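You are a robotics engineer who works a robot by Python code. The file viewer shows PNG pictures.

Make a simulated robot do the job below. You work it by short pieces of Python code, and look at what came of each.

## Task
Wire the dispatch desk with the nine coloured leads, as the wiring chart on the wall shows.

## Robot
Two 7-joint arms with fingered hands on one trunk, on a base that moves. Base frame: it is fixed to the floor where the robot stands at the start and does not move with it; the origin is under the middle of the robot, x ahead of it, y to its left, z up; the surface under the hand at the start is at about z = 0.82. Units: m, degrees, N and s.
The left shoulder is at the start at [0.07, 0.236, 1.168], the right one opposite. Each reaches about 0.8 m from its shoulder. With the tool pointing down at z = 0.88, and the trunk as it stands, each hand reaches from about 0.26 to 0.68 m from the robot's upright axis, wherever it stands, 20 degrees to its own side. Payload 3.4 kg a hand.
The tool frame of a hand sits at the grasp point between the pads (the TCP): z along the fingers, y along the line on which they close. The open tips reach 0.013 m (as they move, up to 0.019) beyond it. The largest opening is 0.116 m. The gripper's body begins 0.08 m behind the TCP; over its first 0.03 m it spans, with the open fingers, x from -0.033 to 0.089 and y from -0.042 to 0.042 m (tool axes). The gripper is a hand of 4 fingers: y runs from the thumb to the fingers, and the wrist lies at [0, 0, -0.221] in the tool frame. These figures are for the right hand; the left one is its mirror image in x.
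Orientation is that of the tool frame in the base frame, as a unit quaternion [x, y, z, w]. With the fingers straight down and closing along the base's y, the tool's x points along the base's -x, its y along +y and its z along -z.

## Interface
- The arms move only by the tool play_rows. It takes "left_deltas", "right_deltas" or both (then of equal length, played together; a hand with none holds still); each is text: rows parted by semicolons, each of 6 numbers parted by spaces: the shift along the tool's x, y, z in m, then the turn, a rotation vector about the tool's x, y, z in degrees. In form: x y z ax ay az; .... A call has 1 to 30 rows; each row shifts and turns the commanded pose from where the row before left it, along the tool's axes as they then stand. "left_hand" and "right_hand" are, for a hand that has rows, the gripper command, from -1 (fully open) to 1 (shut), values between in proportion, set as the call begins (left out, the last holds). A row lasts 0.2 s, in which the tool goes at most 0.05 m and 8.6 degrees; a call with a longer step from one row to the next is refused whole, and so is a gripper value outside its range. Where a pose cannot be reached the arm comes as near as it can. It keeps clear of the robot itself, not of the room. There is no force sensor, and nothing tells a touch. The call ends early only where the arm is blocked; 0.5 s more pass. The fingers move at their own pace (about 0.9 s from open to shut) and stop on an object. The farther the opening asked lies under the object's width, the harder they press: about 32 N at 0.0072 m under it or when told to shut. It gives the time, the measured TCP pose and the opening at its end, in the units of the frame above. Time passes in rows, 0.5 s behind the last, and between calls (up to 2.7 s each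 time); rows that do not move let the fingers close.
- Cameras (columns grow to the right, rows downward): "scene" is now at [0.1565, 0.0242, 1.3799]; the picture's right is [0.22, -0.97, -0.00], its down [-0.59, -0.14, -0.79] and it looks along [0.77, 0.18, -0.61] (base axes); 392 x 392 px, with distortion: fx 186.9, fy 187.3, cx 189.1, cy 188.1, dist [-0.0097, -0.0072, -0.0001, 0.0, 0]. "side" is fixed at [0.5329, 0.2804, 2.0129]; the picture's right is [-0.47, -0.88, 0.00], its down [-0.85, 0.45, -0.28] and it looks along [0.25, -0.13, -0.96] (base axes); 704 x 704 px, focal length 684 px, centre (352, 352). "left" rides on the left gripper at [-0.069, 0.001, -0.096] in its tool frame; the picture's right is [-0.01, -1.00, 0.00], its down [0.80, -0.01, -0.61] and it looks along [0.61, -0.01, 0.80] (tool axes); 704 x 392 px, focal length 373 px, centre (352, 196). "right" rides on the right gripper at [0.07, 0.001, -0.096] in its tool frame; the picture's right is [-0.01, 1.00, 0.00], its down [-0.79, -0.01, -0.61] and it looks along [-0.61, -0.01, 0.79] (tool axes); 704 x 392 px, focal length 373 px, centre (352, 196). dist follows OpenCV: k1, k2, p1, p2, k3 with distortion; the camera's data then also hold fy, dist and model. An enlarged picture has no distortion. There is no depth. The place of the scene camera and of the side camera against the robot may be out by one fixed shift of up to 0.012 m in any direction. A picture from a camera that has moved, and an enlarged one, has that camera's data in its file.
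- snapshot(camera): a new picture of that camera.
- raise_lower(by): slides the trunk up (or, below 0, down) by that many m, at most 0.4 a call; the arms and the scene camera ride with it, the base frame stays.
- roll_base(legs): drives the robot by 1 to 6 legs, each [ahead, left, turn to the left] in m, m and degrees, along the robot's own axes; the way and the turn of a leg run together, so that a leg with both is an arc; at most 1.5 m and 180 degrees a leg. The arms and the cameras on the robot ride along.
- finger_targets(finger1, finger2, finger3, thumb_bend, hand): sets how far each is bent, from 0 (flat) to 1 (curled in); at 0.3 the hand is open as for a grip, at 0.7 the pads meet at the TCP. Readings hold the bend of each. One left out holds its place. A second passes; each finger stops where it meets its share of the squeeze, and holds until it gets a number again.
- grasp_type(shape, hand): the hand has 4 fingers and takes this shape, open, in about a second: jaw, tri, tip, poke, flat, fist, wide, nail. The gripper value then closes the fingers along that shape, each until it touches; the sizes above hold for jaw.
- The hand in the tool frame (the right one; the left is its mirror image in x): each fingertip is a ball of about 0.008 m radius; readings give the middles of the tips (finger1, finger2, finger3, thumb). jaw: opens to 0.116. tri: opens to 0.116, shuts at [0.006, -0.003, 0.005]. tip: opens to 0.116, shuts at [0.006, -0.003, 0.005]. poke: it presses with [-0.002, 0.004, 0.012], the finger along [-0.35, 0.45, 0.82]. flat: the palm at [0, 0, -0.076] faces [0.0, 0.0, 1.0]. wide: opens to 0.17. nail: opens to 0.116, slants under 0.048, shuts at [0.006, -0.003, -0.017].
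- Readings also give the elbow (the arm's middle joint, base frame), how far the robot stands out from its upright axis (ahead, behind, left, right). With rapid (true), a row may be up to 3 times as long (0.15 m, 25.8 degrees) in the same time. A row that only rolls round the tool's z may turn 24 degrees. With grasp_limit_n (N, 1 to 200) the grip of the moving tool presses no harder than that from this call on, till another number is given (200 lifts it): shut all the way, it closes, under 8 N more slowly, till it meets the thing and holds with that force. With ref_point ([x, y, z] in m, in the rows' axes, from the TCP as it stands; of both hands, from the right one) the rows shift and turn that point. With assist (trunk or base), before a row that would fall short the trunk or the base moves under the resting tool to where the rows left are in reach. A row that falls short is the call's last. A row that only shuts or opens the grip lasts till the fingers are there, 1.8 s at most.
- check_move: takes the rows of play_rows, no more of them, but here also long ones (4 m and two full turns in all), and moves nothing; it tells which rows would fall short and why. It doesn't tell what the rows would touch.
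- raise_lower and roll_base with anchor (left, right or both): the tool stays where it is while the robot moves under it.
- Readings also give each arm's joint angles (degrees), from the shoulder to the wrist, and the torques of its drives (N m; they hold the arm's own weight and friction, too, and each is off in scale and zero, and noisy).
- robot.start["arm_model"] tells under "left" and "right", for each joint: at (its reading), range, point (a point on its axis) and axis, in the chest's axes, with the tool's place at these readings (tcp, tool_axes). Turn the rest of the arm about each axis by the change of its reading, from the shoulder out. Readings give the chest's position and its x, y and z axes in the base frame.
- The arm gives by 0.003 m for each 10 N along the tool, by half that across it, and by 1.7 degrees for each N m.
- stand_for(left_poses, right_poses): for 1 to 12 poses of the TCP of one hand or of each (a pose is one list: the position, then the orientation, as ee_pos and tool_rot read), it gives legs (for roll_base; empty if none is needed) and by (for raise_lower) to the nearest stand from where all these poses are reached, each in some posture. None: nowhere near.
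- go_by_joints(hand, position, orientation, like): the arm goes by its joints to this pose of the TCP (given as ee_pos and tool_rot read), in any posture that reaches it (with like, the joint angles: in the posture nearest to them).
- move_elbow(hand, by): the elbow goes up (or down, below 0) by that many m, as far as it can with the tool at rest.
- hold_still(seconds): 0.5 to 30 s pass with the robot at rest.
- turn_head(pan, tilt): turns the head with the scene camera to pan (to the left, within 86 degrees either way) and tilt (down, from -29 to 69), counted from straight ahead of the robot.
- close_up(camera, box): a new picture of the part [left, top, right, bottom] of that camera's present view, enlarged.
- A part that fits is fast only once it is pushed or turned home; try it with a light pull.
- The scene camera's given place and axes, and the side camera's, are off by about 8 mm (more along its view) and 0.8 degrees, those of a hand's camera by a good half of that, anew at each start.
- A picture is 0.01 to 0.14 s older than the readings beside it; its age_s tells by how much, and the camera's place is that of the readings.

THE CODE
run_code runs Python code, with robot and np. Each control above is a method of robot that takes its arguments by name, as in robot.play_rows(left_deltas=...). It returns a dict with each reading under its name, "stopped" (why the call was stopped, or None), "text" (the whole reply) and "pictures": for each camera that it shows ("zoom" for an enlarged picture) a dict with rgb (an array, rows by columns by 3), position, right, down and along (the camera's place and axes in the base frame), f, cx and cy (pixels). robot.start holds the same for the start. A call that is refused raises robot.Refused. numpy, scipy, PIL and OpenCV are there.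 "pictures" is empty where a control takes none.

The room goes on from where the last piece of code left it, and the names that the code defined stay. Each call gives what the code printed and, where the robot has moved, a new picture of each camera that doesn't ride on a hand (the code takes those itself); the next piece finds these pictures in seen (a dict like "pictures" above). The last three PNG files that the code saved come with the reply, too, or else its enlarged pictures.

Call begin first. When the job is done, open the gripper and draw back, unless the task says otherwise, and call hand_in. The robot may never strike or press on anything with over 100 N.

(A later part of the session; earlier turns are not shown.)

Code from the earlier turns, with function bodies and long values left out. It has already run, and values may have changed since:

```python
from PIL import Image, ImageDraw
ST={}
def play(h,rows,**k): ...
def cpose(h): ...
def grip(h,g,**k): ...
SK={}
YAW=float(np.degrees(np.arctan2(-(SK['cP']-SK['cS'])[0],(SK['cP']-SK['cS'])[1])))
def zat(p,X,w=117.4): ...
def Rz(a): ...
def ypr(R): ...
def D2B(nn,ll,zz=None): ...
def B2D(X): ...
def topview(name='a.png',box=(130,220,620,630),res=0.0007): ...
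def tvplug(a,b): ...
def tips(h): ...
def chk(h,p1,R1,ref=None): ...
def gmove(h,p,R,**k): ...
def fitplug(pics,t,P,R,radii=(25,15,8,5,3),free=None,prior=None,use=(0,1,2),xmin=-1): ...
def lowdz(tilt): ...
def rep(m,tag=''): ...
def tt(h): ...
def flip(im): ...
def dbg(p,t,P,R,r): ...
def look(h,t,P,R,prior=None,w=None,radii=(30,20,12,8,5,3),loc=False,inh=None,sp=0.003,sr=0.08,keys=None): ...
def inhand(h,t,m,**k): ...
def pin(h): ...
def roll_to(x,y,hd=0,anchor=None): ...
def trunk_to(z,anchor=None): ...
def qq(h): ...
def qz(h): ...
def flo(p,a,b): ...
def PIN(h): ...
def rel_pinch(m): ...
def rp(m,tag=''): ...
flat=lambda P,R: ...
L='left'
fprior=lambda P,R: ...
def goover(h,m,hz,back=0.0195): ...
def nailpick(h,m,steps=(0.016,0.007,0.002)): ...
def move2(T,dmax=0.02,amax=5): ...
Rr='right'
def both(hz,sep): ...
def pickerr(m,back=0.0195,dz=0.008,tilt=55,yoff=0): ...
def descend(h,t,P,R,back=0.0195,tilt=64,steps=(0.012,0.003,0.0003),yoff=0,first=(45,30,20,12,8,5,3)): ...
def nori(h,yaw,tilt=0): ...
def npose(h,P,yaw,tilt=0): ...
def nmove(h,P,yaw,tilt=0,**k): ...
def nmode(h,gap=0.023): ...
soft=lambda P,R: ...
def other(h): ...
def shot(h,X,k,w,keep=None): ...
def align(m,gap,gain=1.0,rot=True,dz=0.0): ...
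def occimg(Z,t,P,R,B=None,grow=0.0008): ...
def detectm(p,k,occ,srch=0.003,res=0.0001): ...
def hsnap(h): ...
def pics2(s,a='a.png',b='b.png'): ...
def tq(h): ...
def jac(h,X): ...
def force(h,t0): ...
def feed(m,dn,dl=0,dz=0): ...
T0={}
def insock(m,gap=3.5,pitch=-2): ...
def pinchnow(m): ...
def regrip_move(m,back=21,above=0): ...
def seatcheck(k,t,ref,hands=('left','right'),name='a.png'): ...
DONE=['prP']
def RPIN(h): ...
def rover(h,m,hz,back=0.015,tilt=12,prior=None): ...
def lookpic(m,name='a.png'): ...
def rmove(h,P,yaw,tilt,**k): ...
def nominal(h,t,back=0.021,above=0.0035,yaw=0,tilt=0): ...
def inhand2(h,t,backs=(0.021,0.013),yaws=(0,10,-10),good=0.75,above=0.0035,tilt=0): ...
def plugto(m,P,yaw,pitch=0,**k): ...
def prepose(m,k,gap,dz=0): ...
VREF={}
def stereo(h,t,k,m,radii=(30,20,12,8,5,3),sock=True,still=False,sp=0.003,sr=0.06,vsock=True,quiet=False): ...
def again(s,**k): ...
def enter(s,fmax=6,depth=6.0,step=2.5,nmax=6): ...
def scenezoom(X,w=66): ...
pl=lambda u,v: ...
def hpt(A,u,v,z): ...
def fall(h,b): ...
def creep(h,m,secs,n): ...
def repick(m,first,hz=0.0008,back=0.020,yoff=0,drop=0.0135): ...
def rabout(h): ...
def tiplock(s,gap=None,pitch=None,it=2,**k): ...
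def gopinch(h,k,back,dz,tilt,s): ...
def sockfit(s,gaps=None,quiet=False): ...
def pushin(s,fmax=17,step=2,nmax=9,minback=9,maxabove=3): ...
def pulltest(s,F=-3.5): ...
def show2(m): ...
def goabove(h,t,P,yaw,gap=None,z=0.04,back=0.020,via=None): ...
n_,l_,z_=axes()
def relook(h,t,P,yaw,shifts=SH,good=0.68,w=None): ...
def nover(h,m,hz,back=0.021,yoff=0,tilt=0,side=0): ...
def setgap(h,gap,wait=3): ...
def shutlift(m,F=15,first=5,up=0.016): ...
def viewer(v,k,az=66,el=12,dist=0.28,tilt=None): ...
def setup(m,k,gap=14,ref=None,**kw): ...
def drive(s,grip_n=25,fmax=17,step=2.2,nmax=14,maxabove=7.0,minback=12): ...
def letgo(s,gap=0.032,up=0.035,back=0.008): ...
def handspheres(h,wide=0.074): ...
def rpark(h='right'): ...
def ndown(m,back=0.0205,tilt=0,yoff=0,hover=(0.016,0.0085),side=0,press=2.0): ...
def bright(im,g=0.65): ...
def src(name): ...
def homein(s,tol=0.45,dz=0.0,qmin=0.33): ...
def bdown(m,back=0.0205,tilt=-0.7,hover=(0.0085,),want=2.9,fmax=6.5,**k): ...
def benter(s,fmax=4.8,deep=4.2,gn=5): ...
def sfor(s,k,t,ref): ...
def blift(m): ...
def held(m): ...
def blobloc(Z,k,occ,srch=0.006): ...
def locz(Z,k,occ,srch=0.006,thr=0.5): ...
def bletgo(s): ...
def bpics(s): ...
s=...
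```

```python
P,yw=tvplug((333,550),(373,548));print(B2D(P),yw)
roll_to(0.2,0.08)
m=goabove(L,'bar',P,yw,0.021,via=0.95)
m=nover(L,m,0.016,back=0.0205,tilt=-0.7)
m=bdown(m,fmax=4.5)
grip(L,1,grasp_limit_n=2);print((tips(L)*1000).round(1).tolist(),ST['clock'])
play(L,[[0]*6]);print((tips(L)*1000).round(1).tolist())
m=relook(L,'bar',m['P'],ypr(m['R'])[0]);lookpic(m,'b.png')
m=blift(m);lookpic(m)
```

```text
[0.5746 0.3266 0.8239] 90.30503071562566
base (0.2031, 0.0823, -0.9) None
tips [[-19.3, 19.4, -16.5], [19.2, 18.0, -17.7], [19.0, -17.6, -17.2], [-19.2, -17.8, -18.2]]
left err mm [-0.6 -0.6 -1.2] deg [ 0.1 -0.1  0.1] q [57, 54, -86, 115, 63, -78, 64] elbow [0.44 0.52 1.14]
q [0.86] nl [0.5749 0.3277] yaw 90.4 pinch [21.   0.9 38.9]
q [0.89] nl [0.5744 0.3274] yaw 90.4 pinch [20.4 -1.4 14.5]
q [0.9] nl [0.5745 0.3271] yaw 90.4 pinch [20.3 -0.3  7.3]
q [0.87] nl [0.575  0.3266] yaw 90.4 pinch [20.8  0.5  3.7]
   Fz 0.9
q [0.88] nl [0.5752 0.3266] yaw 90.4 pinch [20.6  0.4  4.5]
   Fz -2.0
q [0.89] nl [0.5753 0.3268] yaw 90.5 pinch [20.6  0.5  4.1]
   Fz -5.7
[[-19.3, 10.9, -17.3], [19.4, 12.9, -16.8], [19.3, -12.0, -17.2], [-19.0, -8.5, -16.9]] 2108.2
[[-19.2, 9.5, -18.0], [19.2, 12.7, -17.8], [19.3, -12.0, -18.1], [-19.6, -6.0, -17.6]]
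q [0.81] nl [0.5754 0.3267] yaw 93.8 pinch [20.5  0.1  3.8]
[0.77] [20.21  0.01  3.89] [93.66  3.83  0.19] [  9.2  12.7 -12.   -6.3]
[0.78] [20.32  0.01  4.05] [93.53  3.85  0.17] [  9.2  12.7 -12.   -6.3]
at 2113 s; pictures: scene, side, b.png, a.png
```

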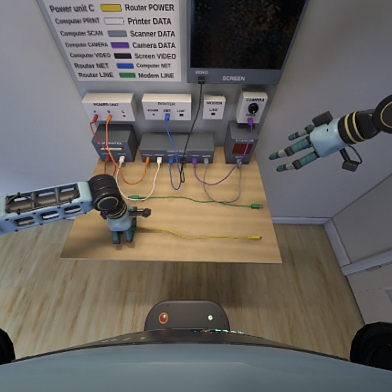

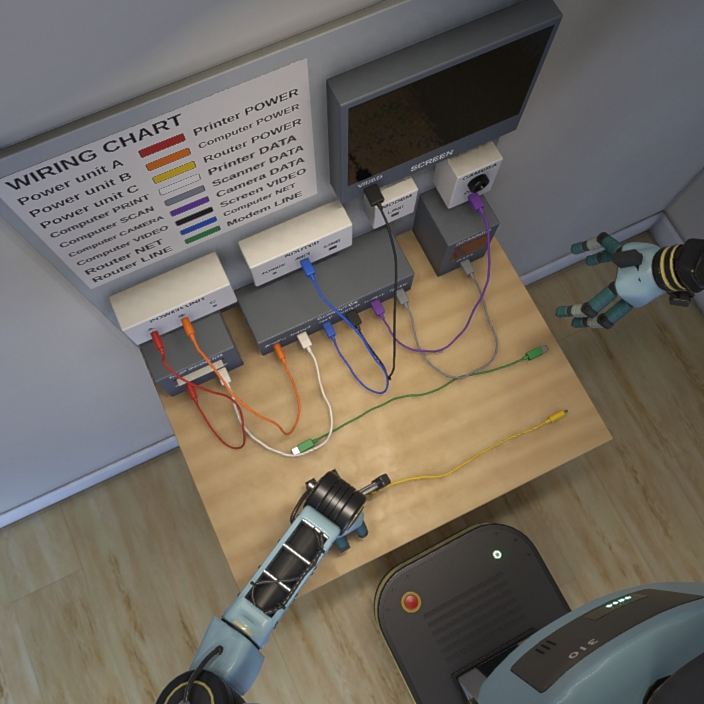

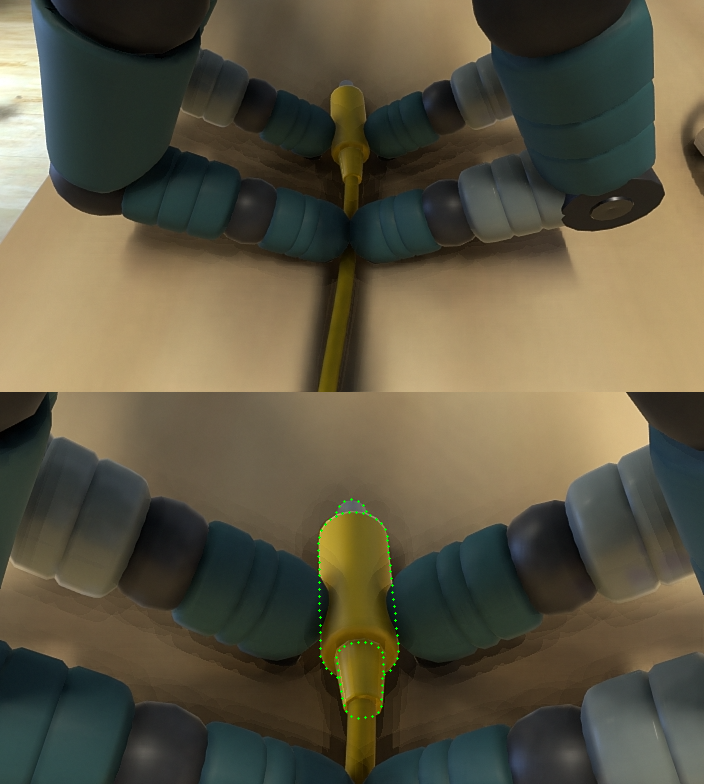

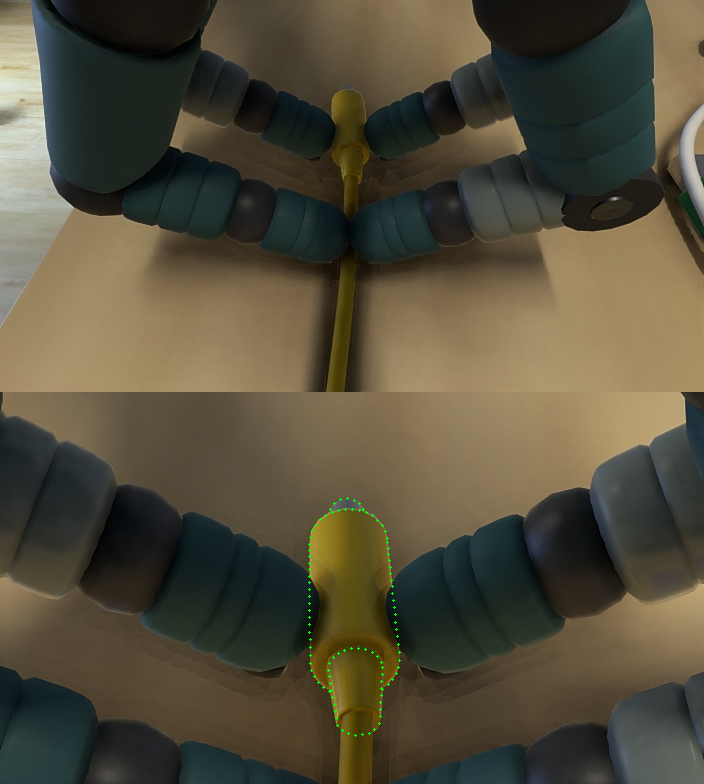

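```python
plugto(m,D2B(0.65,0.36,0.865),80,quiet=True,dmax=0.02)
plugto(m,D2B(0.668,0.47,0.865),80,quiet=True,dmax=0.025)
plugto(m,D2B(0.69,0.625,0.865),80,dmax=0.025)
m=held(m);topview('a.png')
```

```text
left err mm [-0.6 -0.6  0.4] deg [ 0.   0.2 -0.1] q [62, 62, -80, 66, 80, -70, -7] elbow [0.42 0.54 1.18]
2119.7 [0.86] [21.24 -0.08  4.9 ] [79.74  0.41 -0.17] [  9.2  12.7 -12.   -6.3]
at 2120 s; pictures: scene, side, a.png
```

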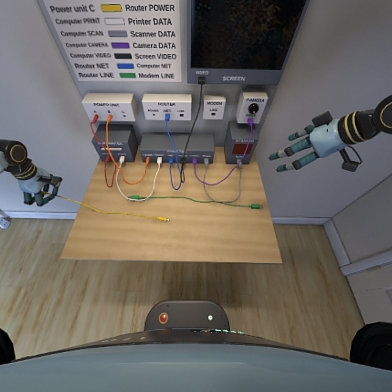

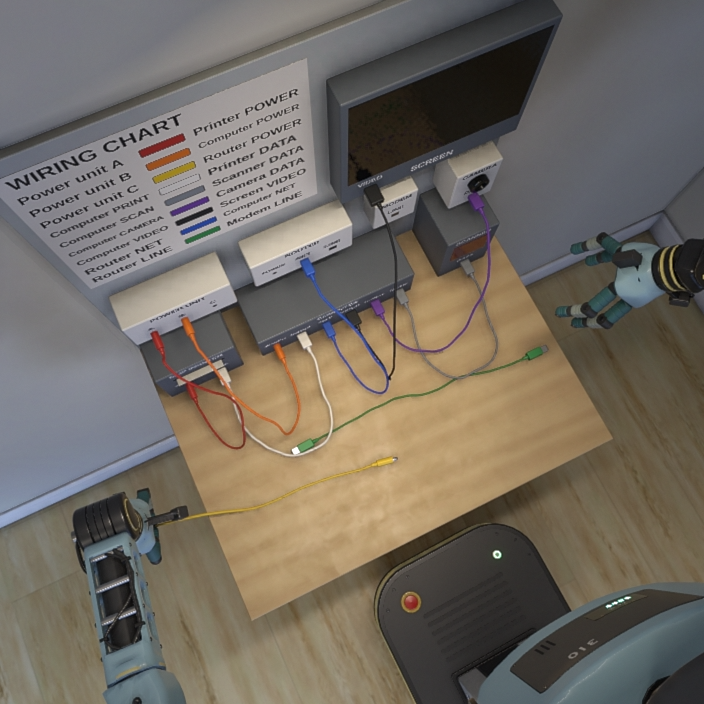

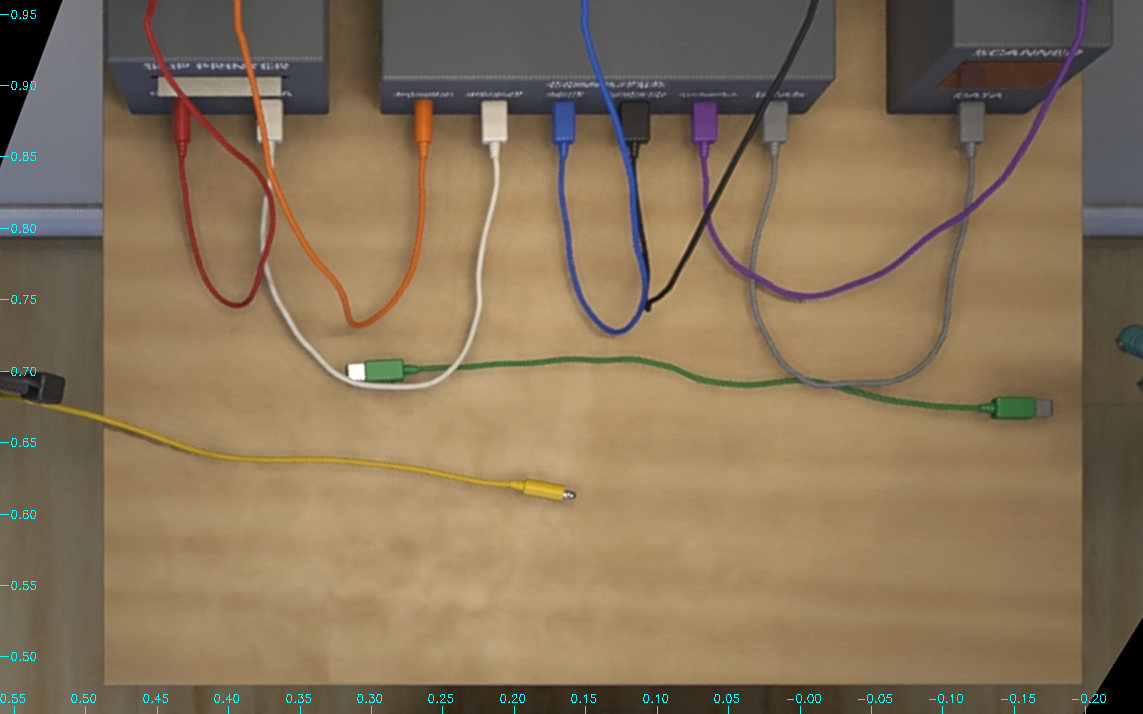

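```python
plugto(m,D2B(0.66,0.545,0.99),65,quiet=True,dmax=0.03)
roll_to(0.29,0.07)
plugto(m,D2B(0.79,0.44,1.06),30,quiet=True,dmax=0.03)
plugto(m,D2B(0.86,0.33,1.04),YAW,quiet=True,dmax=0.03)
m=held(m)
s=setup(m,'pC',gap=14,ref='rP',az=72,el=7,dist=0.44,tilt=30)
pics2(s)
```

```text
base (0.2927, 0.0682, -1.2) None
2128.1 [0.89] [22.28 -0.22  5.98] [-2.29  0.7   0.14] [  9.2  12.7 -12.   -6.3]
viewer [0.825 0.012 1.018] [(56.0, 'modem', 1), (60.3, 'camera', 3)]
left [-0.4  0.8  0.7] [-0.2 -0.4  0.2] [79, 38, -77, 74, 78, -90, -60]
right [0.5 1.3 1. ] [ 0.  -0.2 -0.1] [62, 39, -58, 95, 81, -77, -116]
q [0.62, 0.88] sock 0.95 0.88 True tip [-14.3  -1.    0.9] ypr [-0.2  0.9  0.1] pinch [20.2 -0.1  4.2]
at 2136 s; pictures: scene, side, a.png, b.png
```

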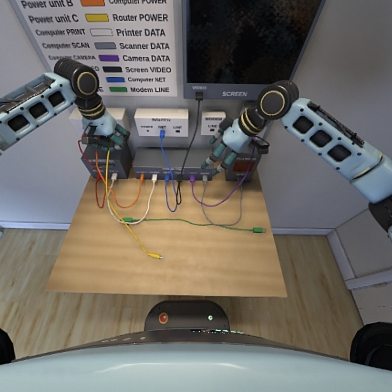

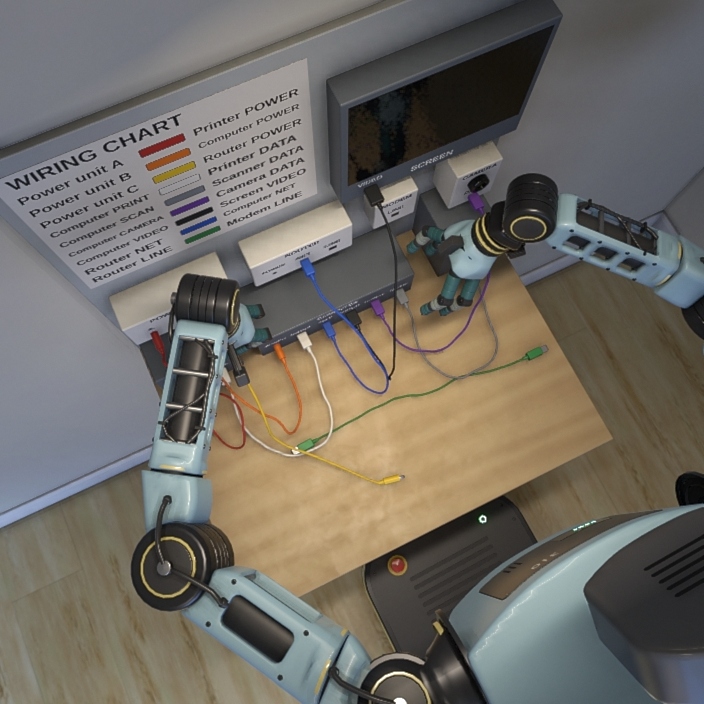

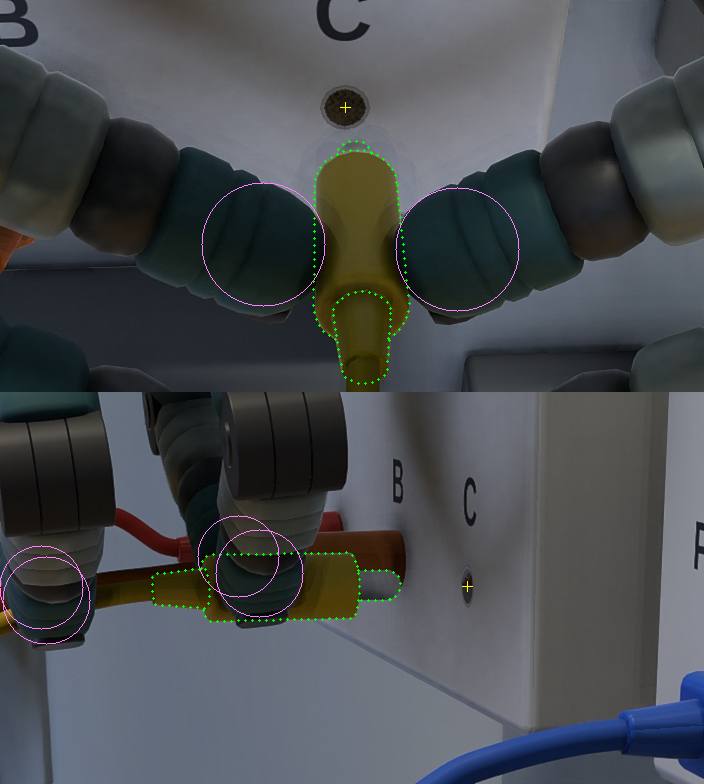

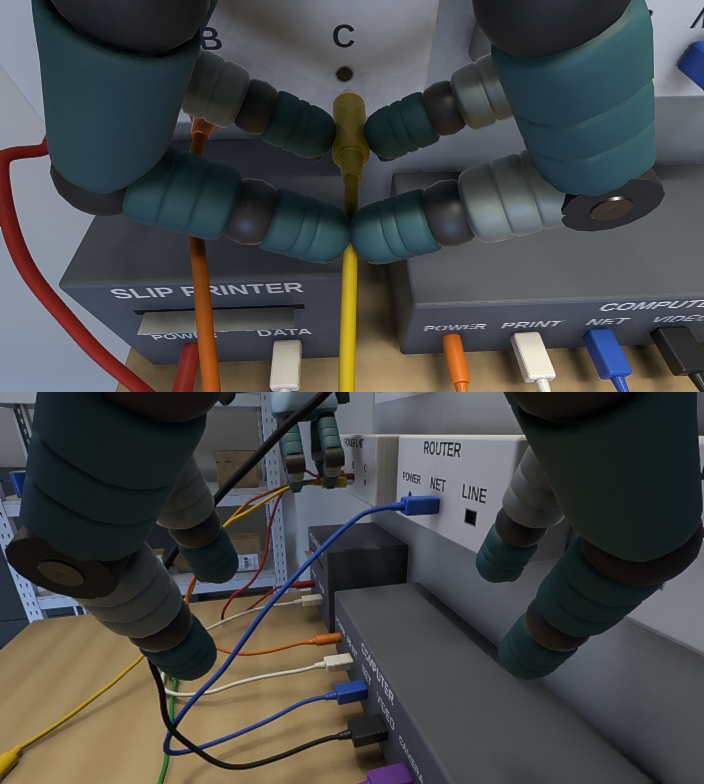

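```python
VREF['pC']='rL'
s=stereo(L,'bar','pC',{k:s[k] for k in ('Pt','Rt','t','h')},radii=(30,20,12,8,5,3))
try:
    s=homein(s)
    s=benter(s)
finally: bpics(s)
```

```text
q [0.66, 0.88] sock 0.95 0.87 True tip [-14.3  -1.    0.9] ypr [-0.3  0.9  0.1] pinch [20.4 -0.1  4.3]
q [0.59, 0.88] sock 0.97 0.87 True tip [-8.6 -1.1  0.4] ypr [-0.1 -0.   0. ] pinch [20.1 -0.   4.1]
q [0.77, 0.62] sock 0.93 0.85 True tip [-3.1  0.2 -0.8] ypr [-0.3  0.3  0. ] pinch [20.6 -0.1  4.4]
q [0.73, 0.7] sock 0.92 0.86 True tip [-2.8  0.4  0.2] ypr [-0.3  0.3 -0. ] pinch [20. -0.  4.]
  fed 2.0 moved [ 2.6  0.2 -1.1] F [ 1.3 -0.2 -1.4]
q [0.74, 0.69] sock 0.84 False True tip [-1.  -0.1 -0.4] ypr [-0.4  0.4  0.1] pinch [20.2 -0.1  4. ]
  fed 2.0 moved [1.1 2.4 0.6] F [ 1.5 -0.1 -0. ]
q [0.84, 0.89] depth 0.4 ypr [-1.   0.3 -0. ] pinch [20.5  0.3  4.4] adc [-0.8  1.6  0.2]
  fed 2.0 moved [ 0.4 -1.9  0.7] F [ 2.7 -0.  -0.2]
q [0.82, 0.81] depth 1.0 ypr [-1.2  0.9 -0. ] pinch [20.5  0.3  4.6] adc [-0.9  0.8 -0.5]
  fed 2.0 moved [ 3.2  1.4 -0.3] F [ 5.8  0.1 -1.4]
q [0.81, 0.89] depth 2.5 ypr [-1.5  1.6 -0. ] pinch [19.8  0.2  4.2] adc [-1.3  0.4  0.5]
at 2143 s; pictures: scene, side, a.png
```

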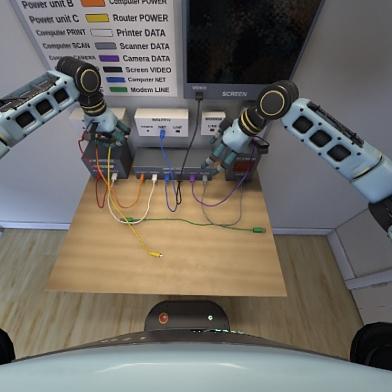

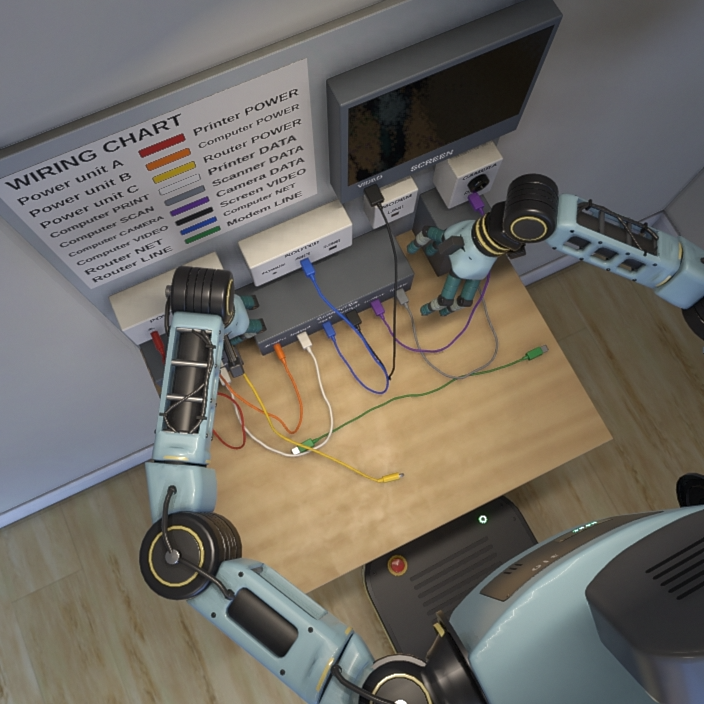

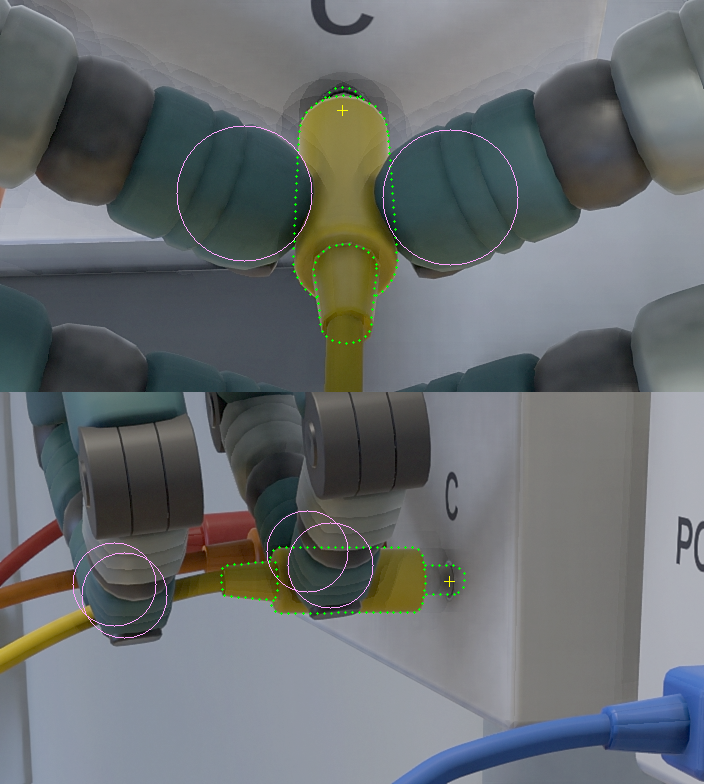

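```python
for i in range(2):
    feed(s,1.5,-0.2,0.2);s=sockfit(s)
    if s['tip'][0]>3.4 or force(L,T0[L])[0]>7.5 or rel_pinch(s)[0]<17.5: break
bpics(s)
```

```text
fed 1.5 moved [-0.1 -1.8  1.1] F [ 6.7 -0.3 -0.1]
q [0.8, 0.87] depth 3.8 ypr [0.6 3.1 0. ] pinch [19.7  0.2  4.4] adc [-1.1  0.6  1.5]
at 2145 s; pictures: scene, side, a.png
```

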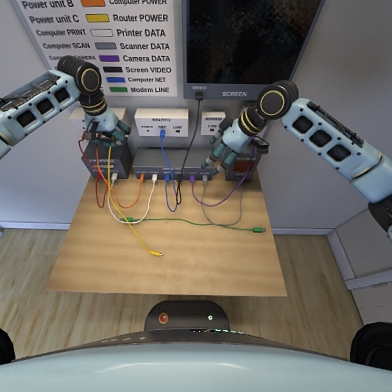

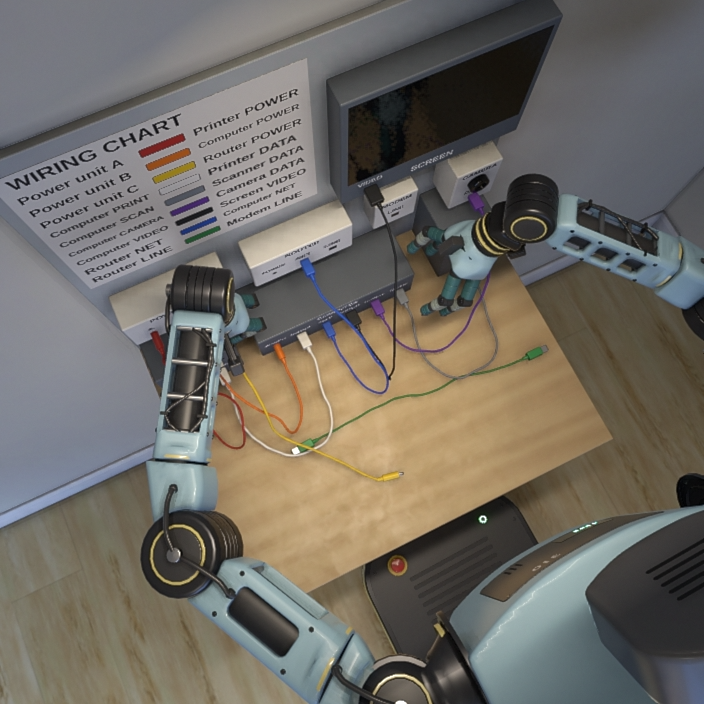

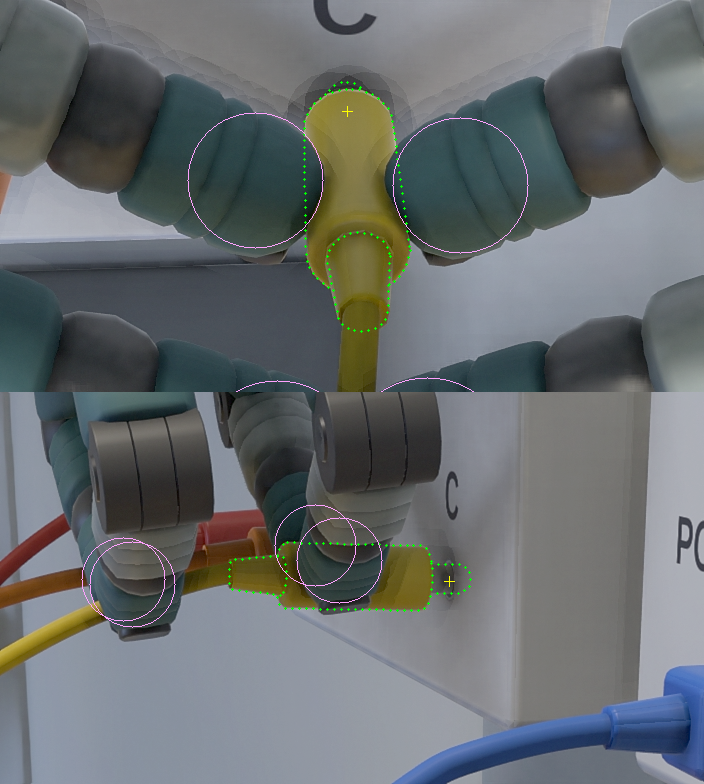

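```python
feed(s,-2.5,0,-0.8)
setgap(L,0.016);print((tips(L)*1000).round(1)[:,1])
s=sockfit(s)
t0=tq(L)
if s['tip'][0]>2.5 and min(s['q'])>0.5:
    regrip_move(s,20.5,-1.2)
    s=sockfit(s);print(force(L,t0))
bpics(s)
```

```text
fed -2.5 moved [-0.1  1.  -1.1] F [ 1.7 -0.  -1.2]
[ 16.   16.  -16.7 -16.8]
q [0.86, 0.79] depth 3.7 ypr [ 0.  -2.6 -0. ] pinch [21.  -0.6  5.2] adc [-2.3  1.7  0.1]
  regrip move [ 0.7 -0.6 -6.3]
q [0.86, 0.79] depth 3.6 ypr [ 0.1 -2.6 -0. ] pinch [20.8 -0.2 -0.7] adc [-2.5  1.4  0.3]
[ 0.7  0.2 -1.3]
at 2148 s; pictures: scene, side, a.png
```

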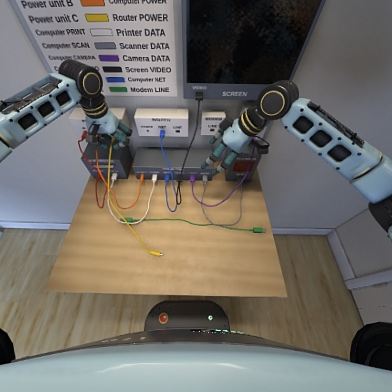

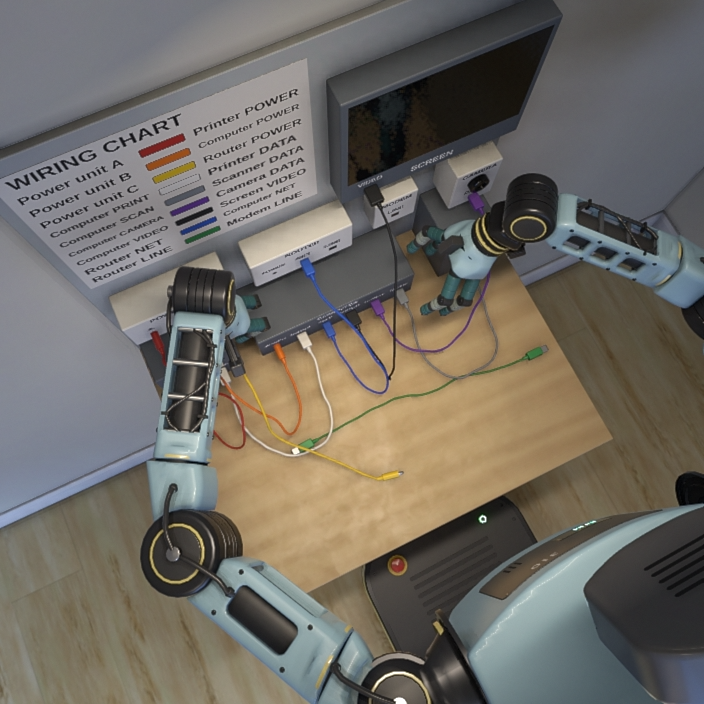

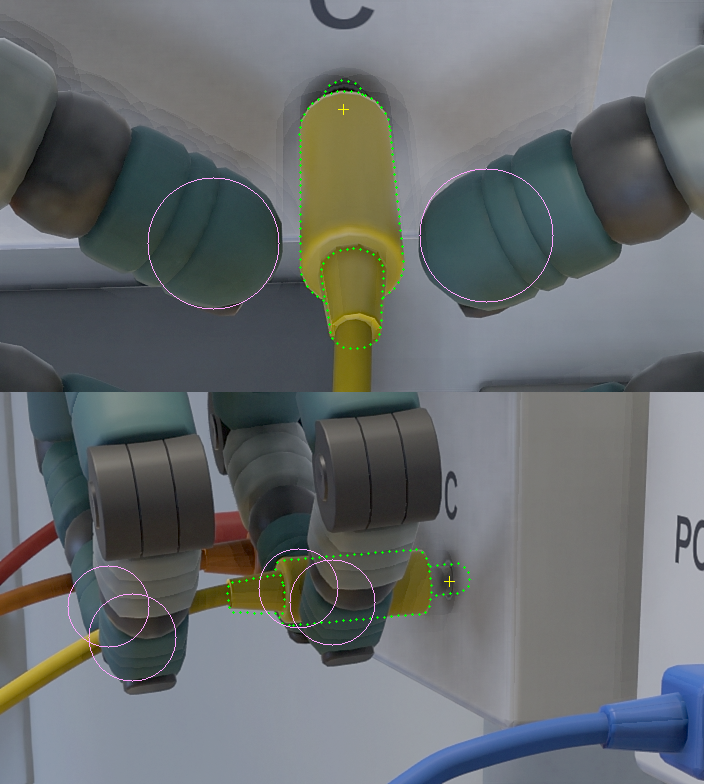

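```python
T0[L]=tq(L)
grip(L,1,grasp_limit_n=25);play(L,[[0]*6])
s=sockfit(s);print(force(L,T0[L]),(tips(L)*1000).round(1).tolist())
if rel_pinch(s)[2]<0.5:
    s=pushin(s,fmax=15)
bpics(s)
```

```text
q [0.84, 0.82] depth 3.3 ypr [-1.3  1.1 -0. ] pinch [19.4  0.4 -2.7] adc [-1.4  0.8  0. ]
[-2.1 -0.6  4. ] [[-19.7, 7.2, -19.0], [19.0, 9.8, -17.7], [18.5, -10.0, -18.3], [-18.6, -5.4, -19.4]]
  fed 2 moved [1.3 0.3 0.7] F [ 2.9 -0.6  2.4]
q [0.83, 0.85] depth 3.3 ypr [-0.9  1.2 -0. ] pinch [19.   0.4 -2.9] adc [-1.1  0.8 -0.1]
  fed 2 moved [ 0.7 -1.6 -0.1] F [ 7.2 -0.5  3.2]
q [0.84, 0.87] depth 3.1 ypr [-1.   1.1 -0. ] pinch [18.5  0.3 -3.1] adc [-2.1  0.6  0.8]
  fed 2 moved [-0.2  1.   0.2] F [8.8 0.3 3.2]
q [0.81, 0.87] depth 3.6 ypr [-1.7  0.5 -0. ] pinch [18.7  0.3 -2.9] adc [-2.   1.2  0.2]
  fed 2 moved [ 3.   0.5 -1.1] F [ 6.5 -0.1  3.5]
q [0.83, 0.87] depth 7.5 ypr [-1.5  0.4 -0. ] pinch [18.7  0.3 -2.8] adc [-2.5  0.9 -0.7]
  fed 2 moved [ 1.3 -0.9  0.3] F [9.9 0.5 2.6]
q [0.82, 0.87] depth 8.4 ypr [-1.4  1.3 -0. ] pinch [18.5  0.2 -2.8] adc [-1.7  0.8  1. ]
  fed 2 moved [ 0.5  0.  -0.4] F [15.   1.5  3.7]
q [0.83, 0.87] depth 8.8 ypr [-1.1  0.6 -0. ] pinch [18.2  0.1 -2.8] adc [-1.5  0.8  1.4]
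  fed 2 moved [0.4 0.8 0. ] F [18.3  1.6  4.4]
q [0.81, 0.88] depth 8.8 ypr [-0.9  0.3 -0. ] pinch [18.   0.  -2.8] adc [-0.9  1.7  0.5]
at 2157 s; pictures: scene, side, a.png
```

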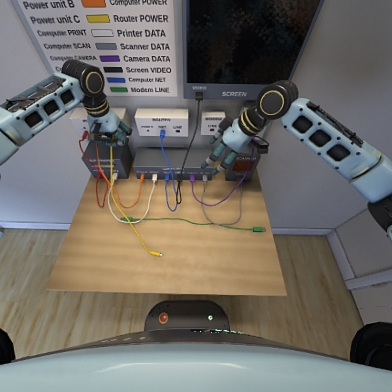

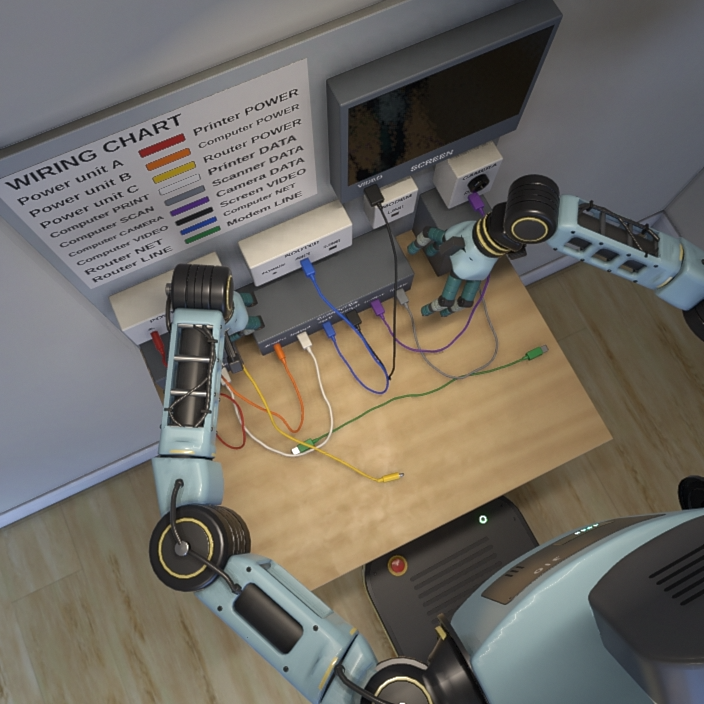

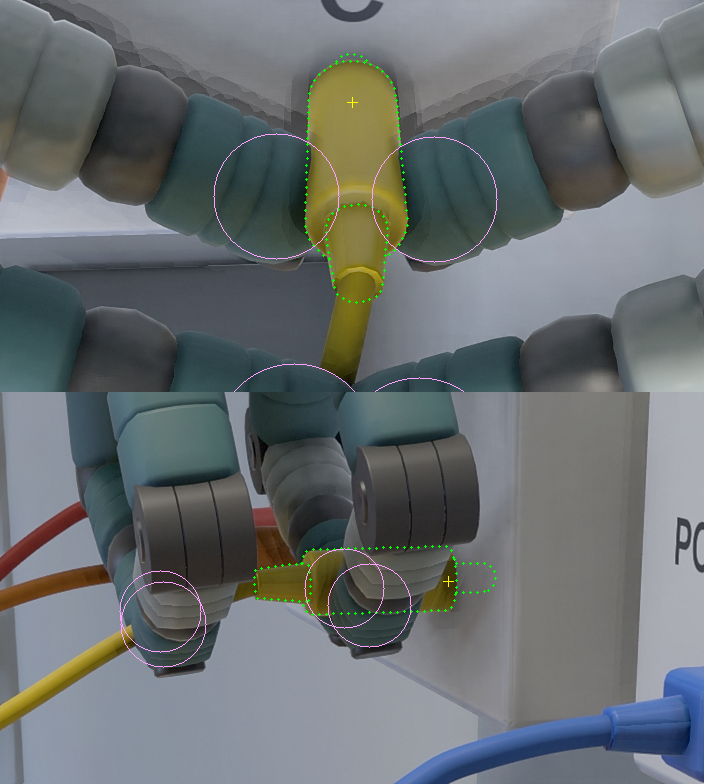

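```python
s=pulltest(s,F=-4)
if s['tip'][0]>7.8: s=bletgo(s)
bpics(s)
```

```text
fed -3.5 moved [-0.2 -0.1  0. ] F [12.6  0.8  5.2]
  fed -3.5 moved [-0.6 -0.3  0.7] F [ 4.  -0.1  1.8]
  fed -2 moved [-0.3 -0.   0.2] F [ 0.4 -1.6  2.7]
  fed -2 moved [ 0.5 -1.5 -0.9] F [-6.3 -1.7  3.2]
q [0.83, 0.85] depth 9.1 ypr [-0.3  0.4 -0. ] pinch [19.4  0.2 -2.8] adc [-0.7  0.8  0.3]
  fed 1.5 moved [-0.  -0.   0.2] F [-5.2 -1.5  2.8]
  fed 1.0 moved [0.1 0.  0. ] F [-2.9 -1.7  1.5]
q [0.8, 0.91] depth 8.7 ypr [-0.5  0.1 -0. ] pinch [33.3  1.3 34.6] adc [-1.4  0.1  0.4]
at 2166 s; pictures: scene, side, a.png
```

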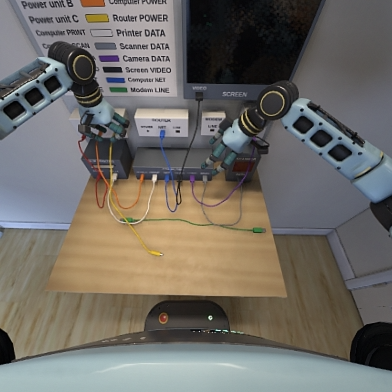

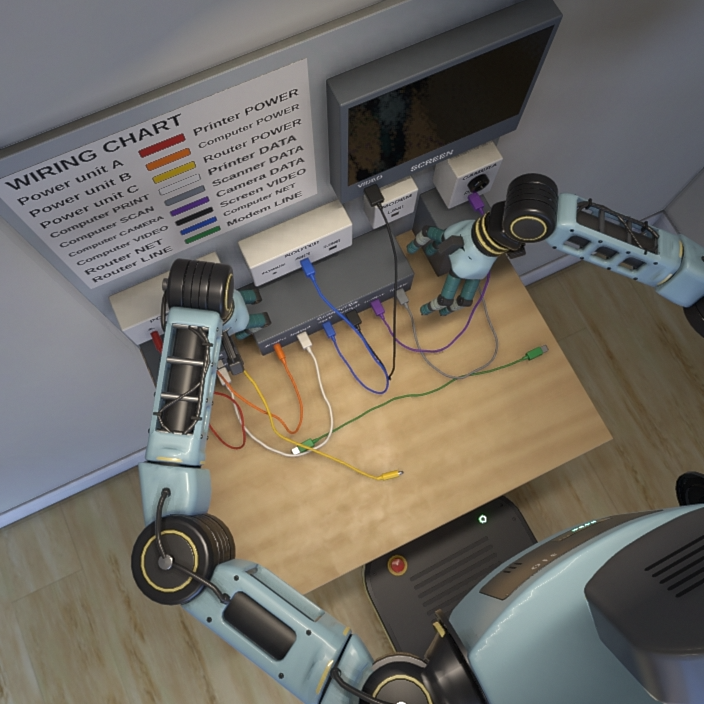

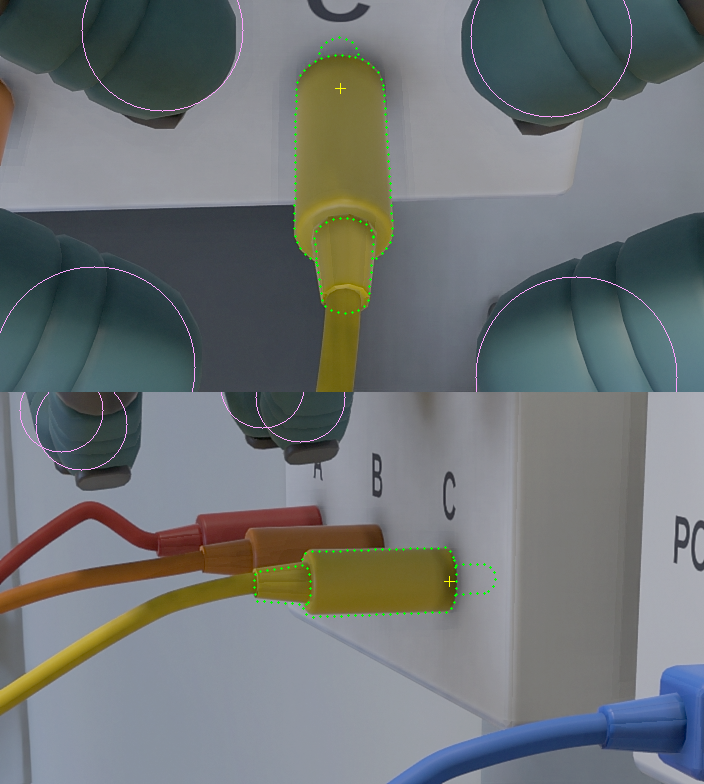

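```python
DONE.append('pC')
nmove(L,D2B(0.78,0.34,1.10),YAW,quiet=True,dmax=0.025)
p,R=cpose(Rr);gmove(Rr,p-0.08*l_-0.02*n_+[0,0,0.05],R,quiet=True);gmove(Rr,*rpark(),quiet=True)
nmove(L,D2B(0.66,0.50,1.10),YAW,quiet=True)
roll_to(0.22,-0.04)
topview('a.png')
```

```text
base (0.2218, -0.0447, -1.0) None
at 2174 s; pictures: scene, side, a.png
```

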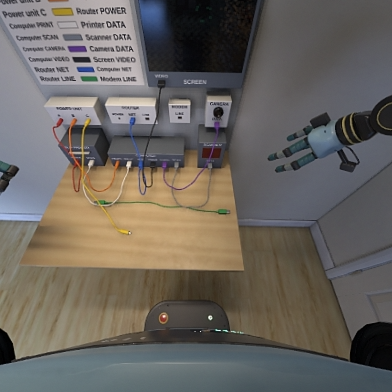

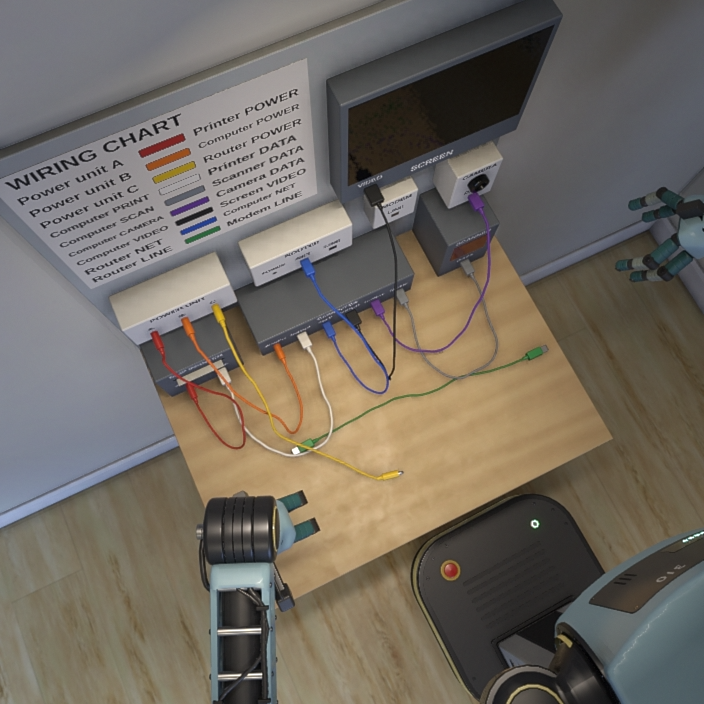

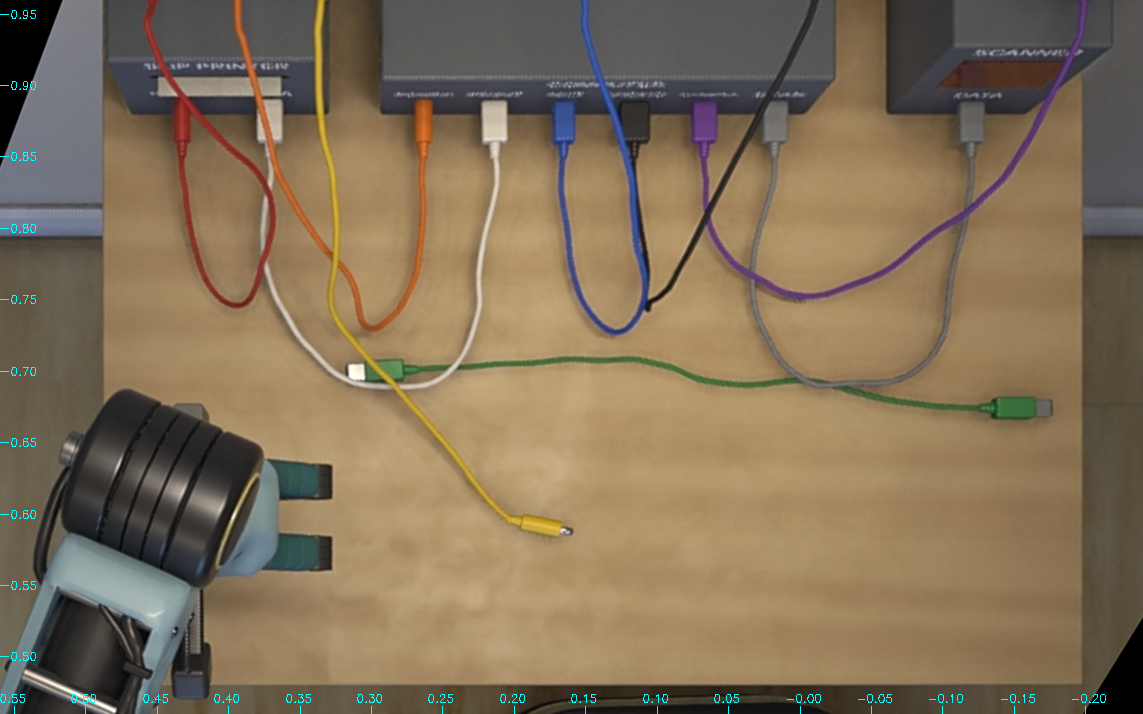

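```python
P,yw=tvplug((561,529),(522,522));print(B2D(P),yw)
roll_to(0.285,-0.03)
G=P-0.02*Rz(yw)[:,0];G[2]=0.868
print(chk(L,*npose(L,G,yw-5))['text'][:100])
nmode(L,0.034)
nmove(L,[G[0],G[1],0.98],yw-5,quiet=True)
nmove(L,G,yw-5,dmax=0.025)
m=relook(L,'bar',P,yw,w=200)
m=nover(L,m,0.017,back=0.0205,tilt=-0.7,yoff=-5)
m=nover(L,m,0.009,back=0.0205,tilt=-0.7,yoff=-5)
lookpic(m)
```

```text
[0.5892 0.167  0.8239] -102.73288535352937
base (0.2785, -0.0275, -1.2) None
every row is in reach
left fingertips at the last pose, as now bent (base frame): [[0.597, 0.203, 0.
tips [[-19.3, 24.0, -17.5], [19.2, 25.0, -17.3], [18.3, -24.1, -17.0], [-19.0, -23.7, -17.0]]
left err mm [-1.8  0.1  0.1] deg [ 0.   0.  -0.2] q [54, 65, -88, 129, 58, -76, -129] elbow [0.48 0.44 1.16]
q [0.88] nl [0.588  0.1663] yaw -104.1 pinch [18.8 -2.5 42. ]
q [0.87] nl [0.5877 0.1654] yaw -104.2 pinch [21.   1.2 16.3]
q [0.89] nl [0.5873 0.1674] yaw -104.2 pinch [20.9 -0.1  7.4]
at 2187 s; pictures: scene, side, a.png
```

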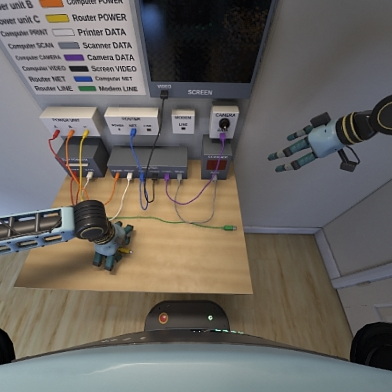

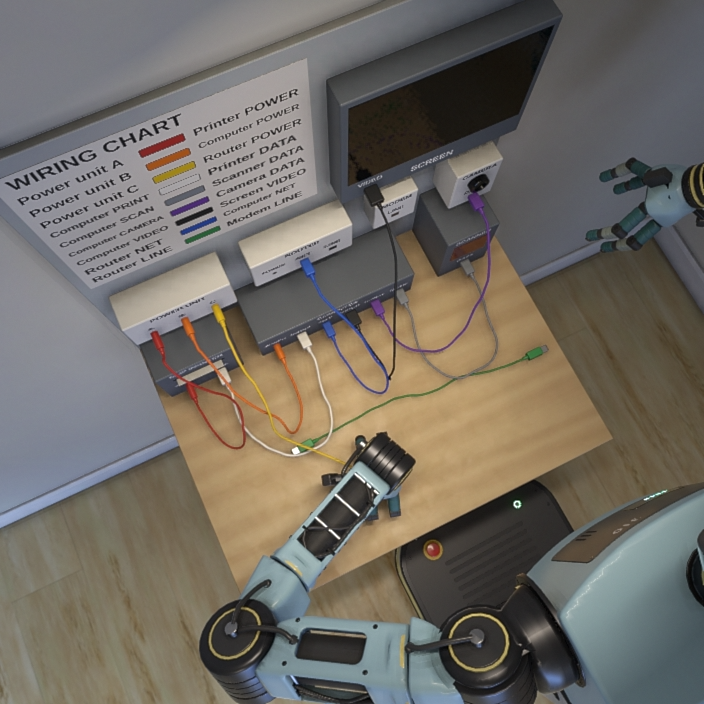

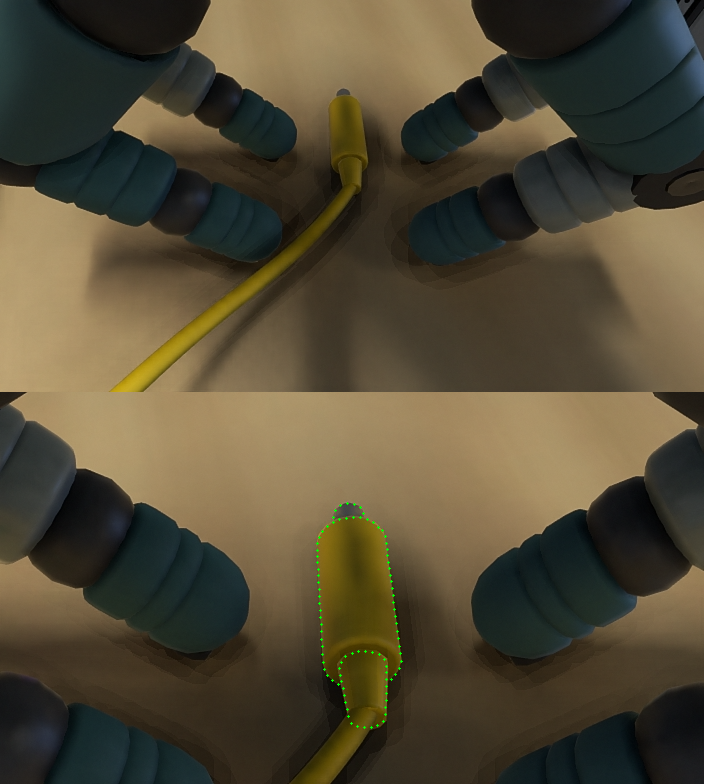

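```python
m=bdown(m,hover=(),yoff=-5,fmax=4.5)
grip(L,1,grasp_limit_n=2);print((tips(L)*1000).round(1).tolist(),ST['clock'])
play(L,[[0]*6]);print((tips(L)*1000).round(1).tolist())
m=relook(L,'bar',m['P'],ypr(m['R'])[0]-4);lookpic(m,'b.png')
m=blift(m);lookpic(m)
```

```text
q [0.88] nl [0.5886 0.1663] yaw -104.1 pinch [20.6  0.   4.3]
   Fz -1.0
q [0.88] nl [0.5886 0.1664] yaw -104.0 pinch [20.4  0.1  4.1]
   Fz -2.5
q [0.89] nl [0.5868 0.1663] yaw -104.1 pinch [20.5  1.   4.3]
   Fz -6.9
[[-18.5, 13.8, -17.7], [19.0, 15.8, -17.6], [18.3, -14.8, -17.2], [-19.4, -13.6, -17.5]] 2189.0
[[-19.0, 9.4, -17.4], [19.4, 11.4, -17.3], [18.9, -12.4, -18.5], [-19.6, -7.3, -16.6]]
q [0.79] nl [0.5867 0.1667] yaw -106.2 pinch [20.2 -0.7  4.6]
[0.79] [20.71 -0.22  4.68] [-106.34    2.31   -0.03] [  9.4  11.9 -11.7  -7.3]
[0.88] [21.29 -0.28  5.19] [-106.08    2.29    0.01] [  9.4  11.9 -11.7  -7.3]
at 2192 s; pictures: scene, side, b.png, a.png
```

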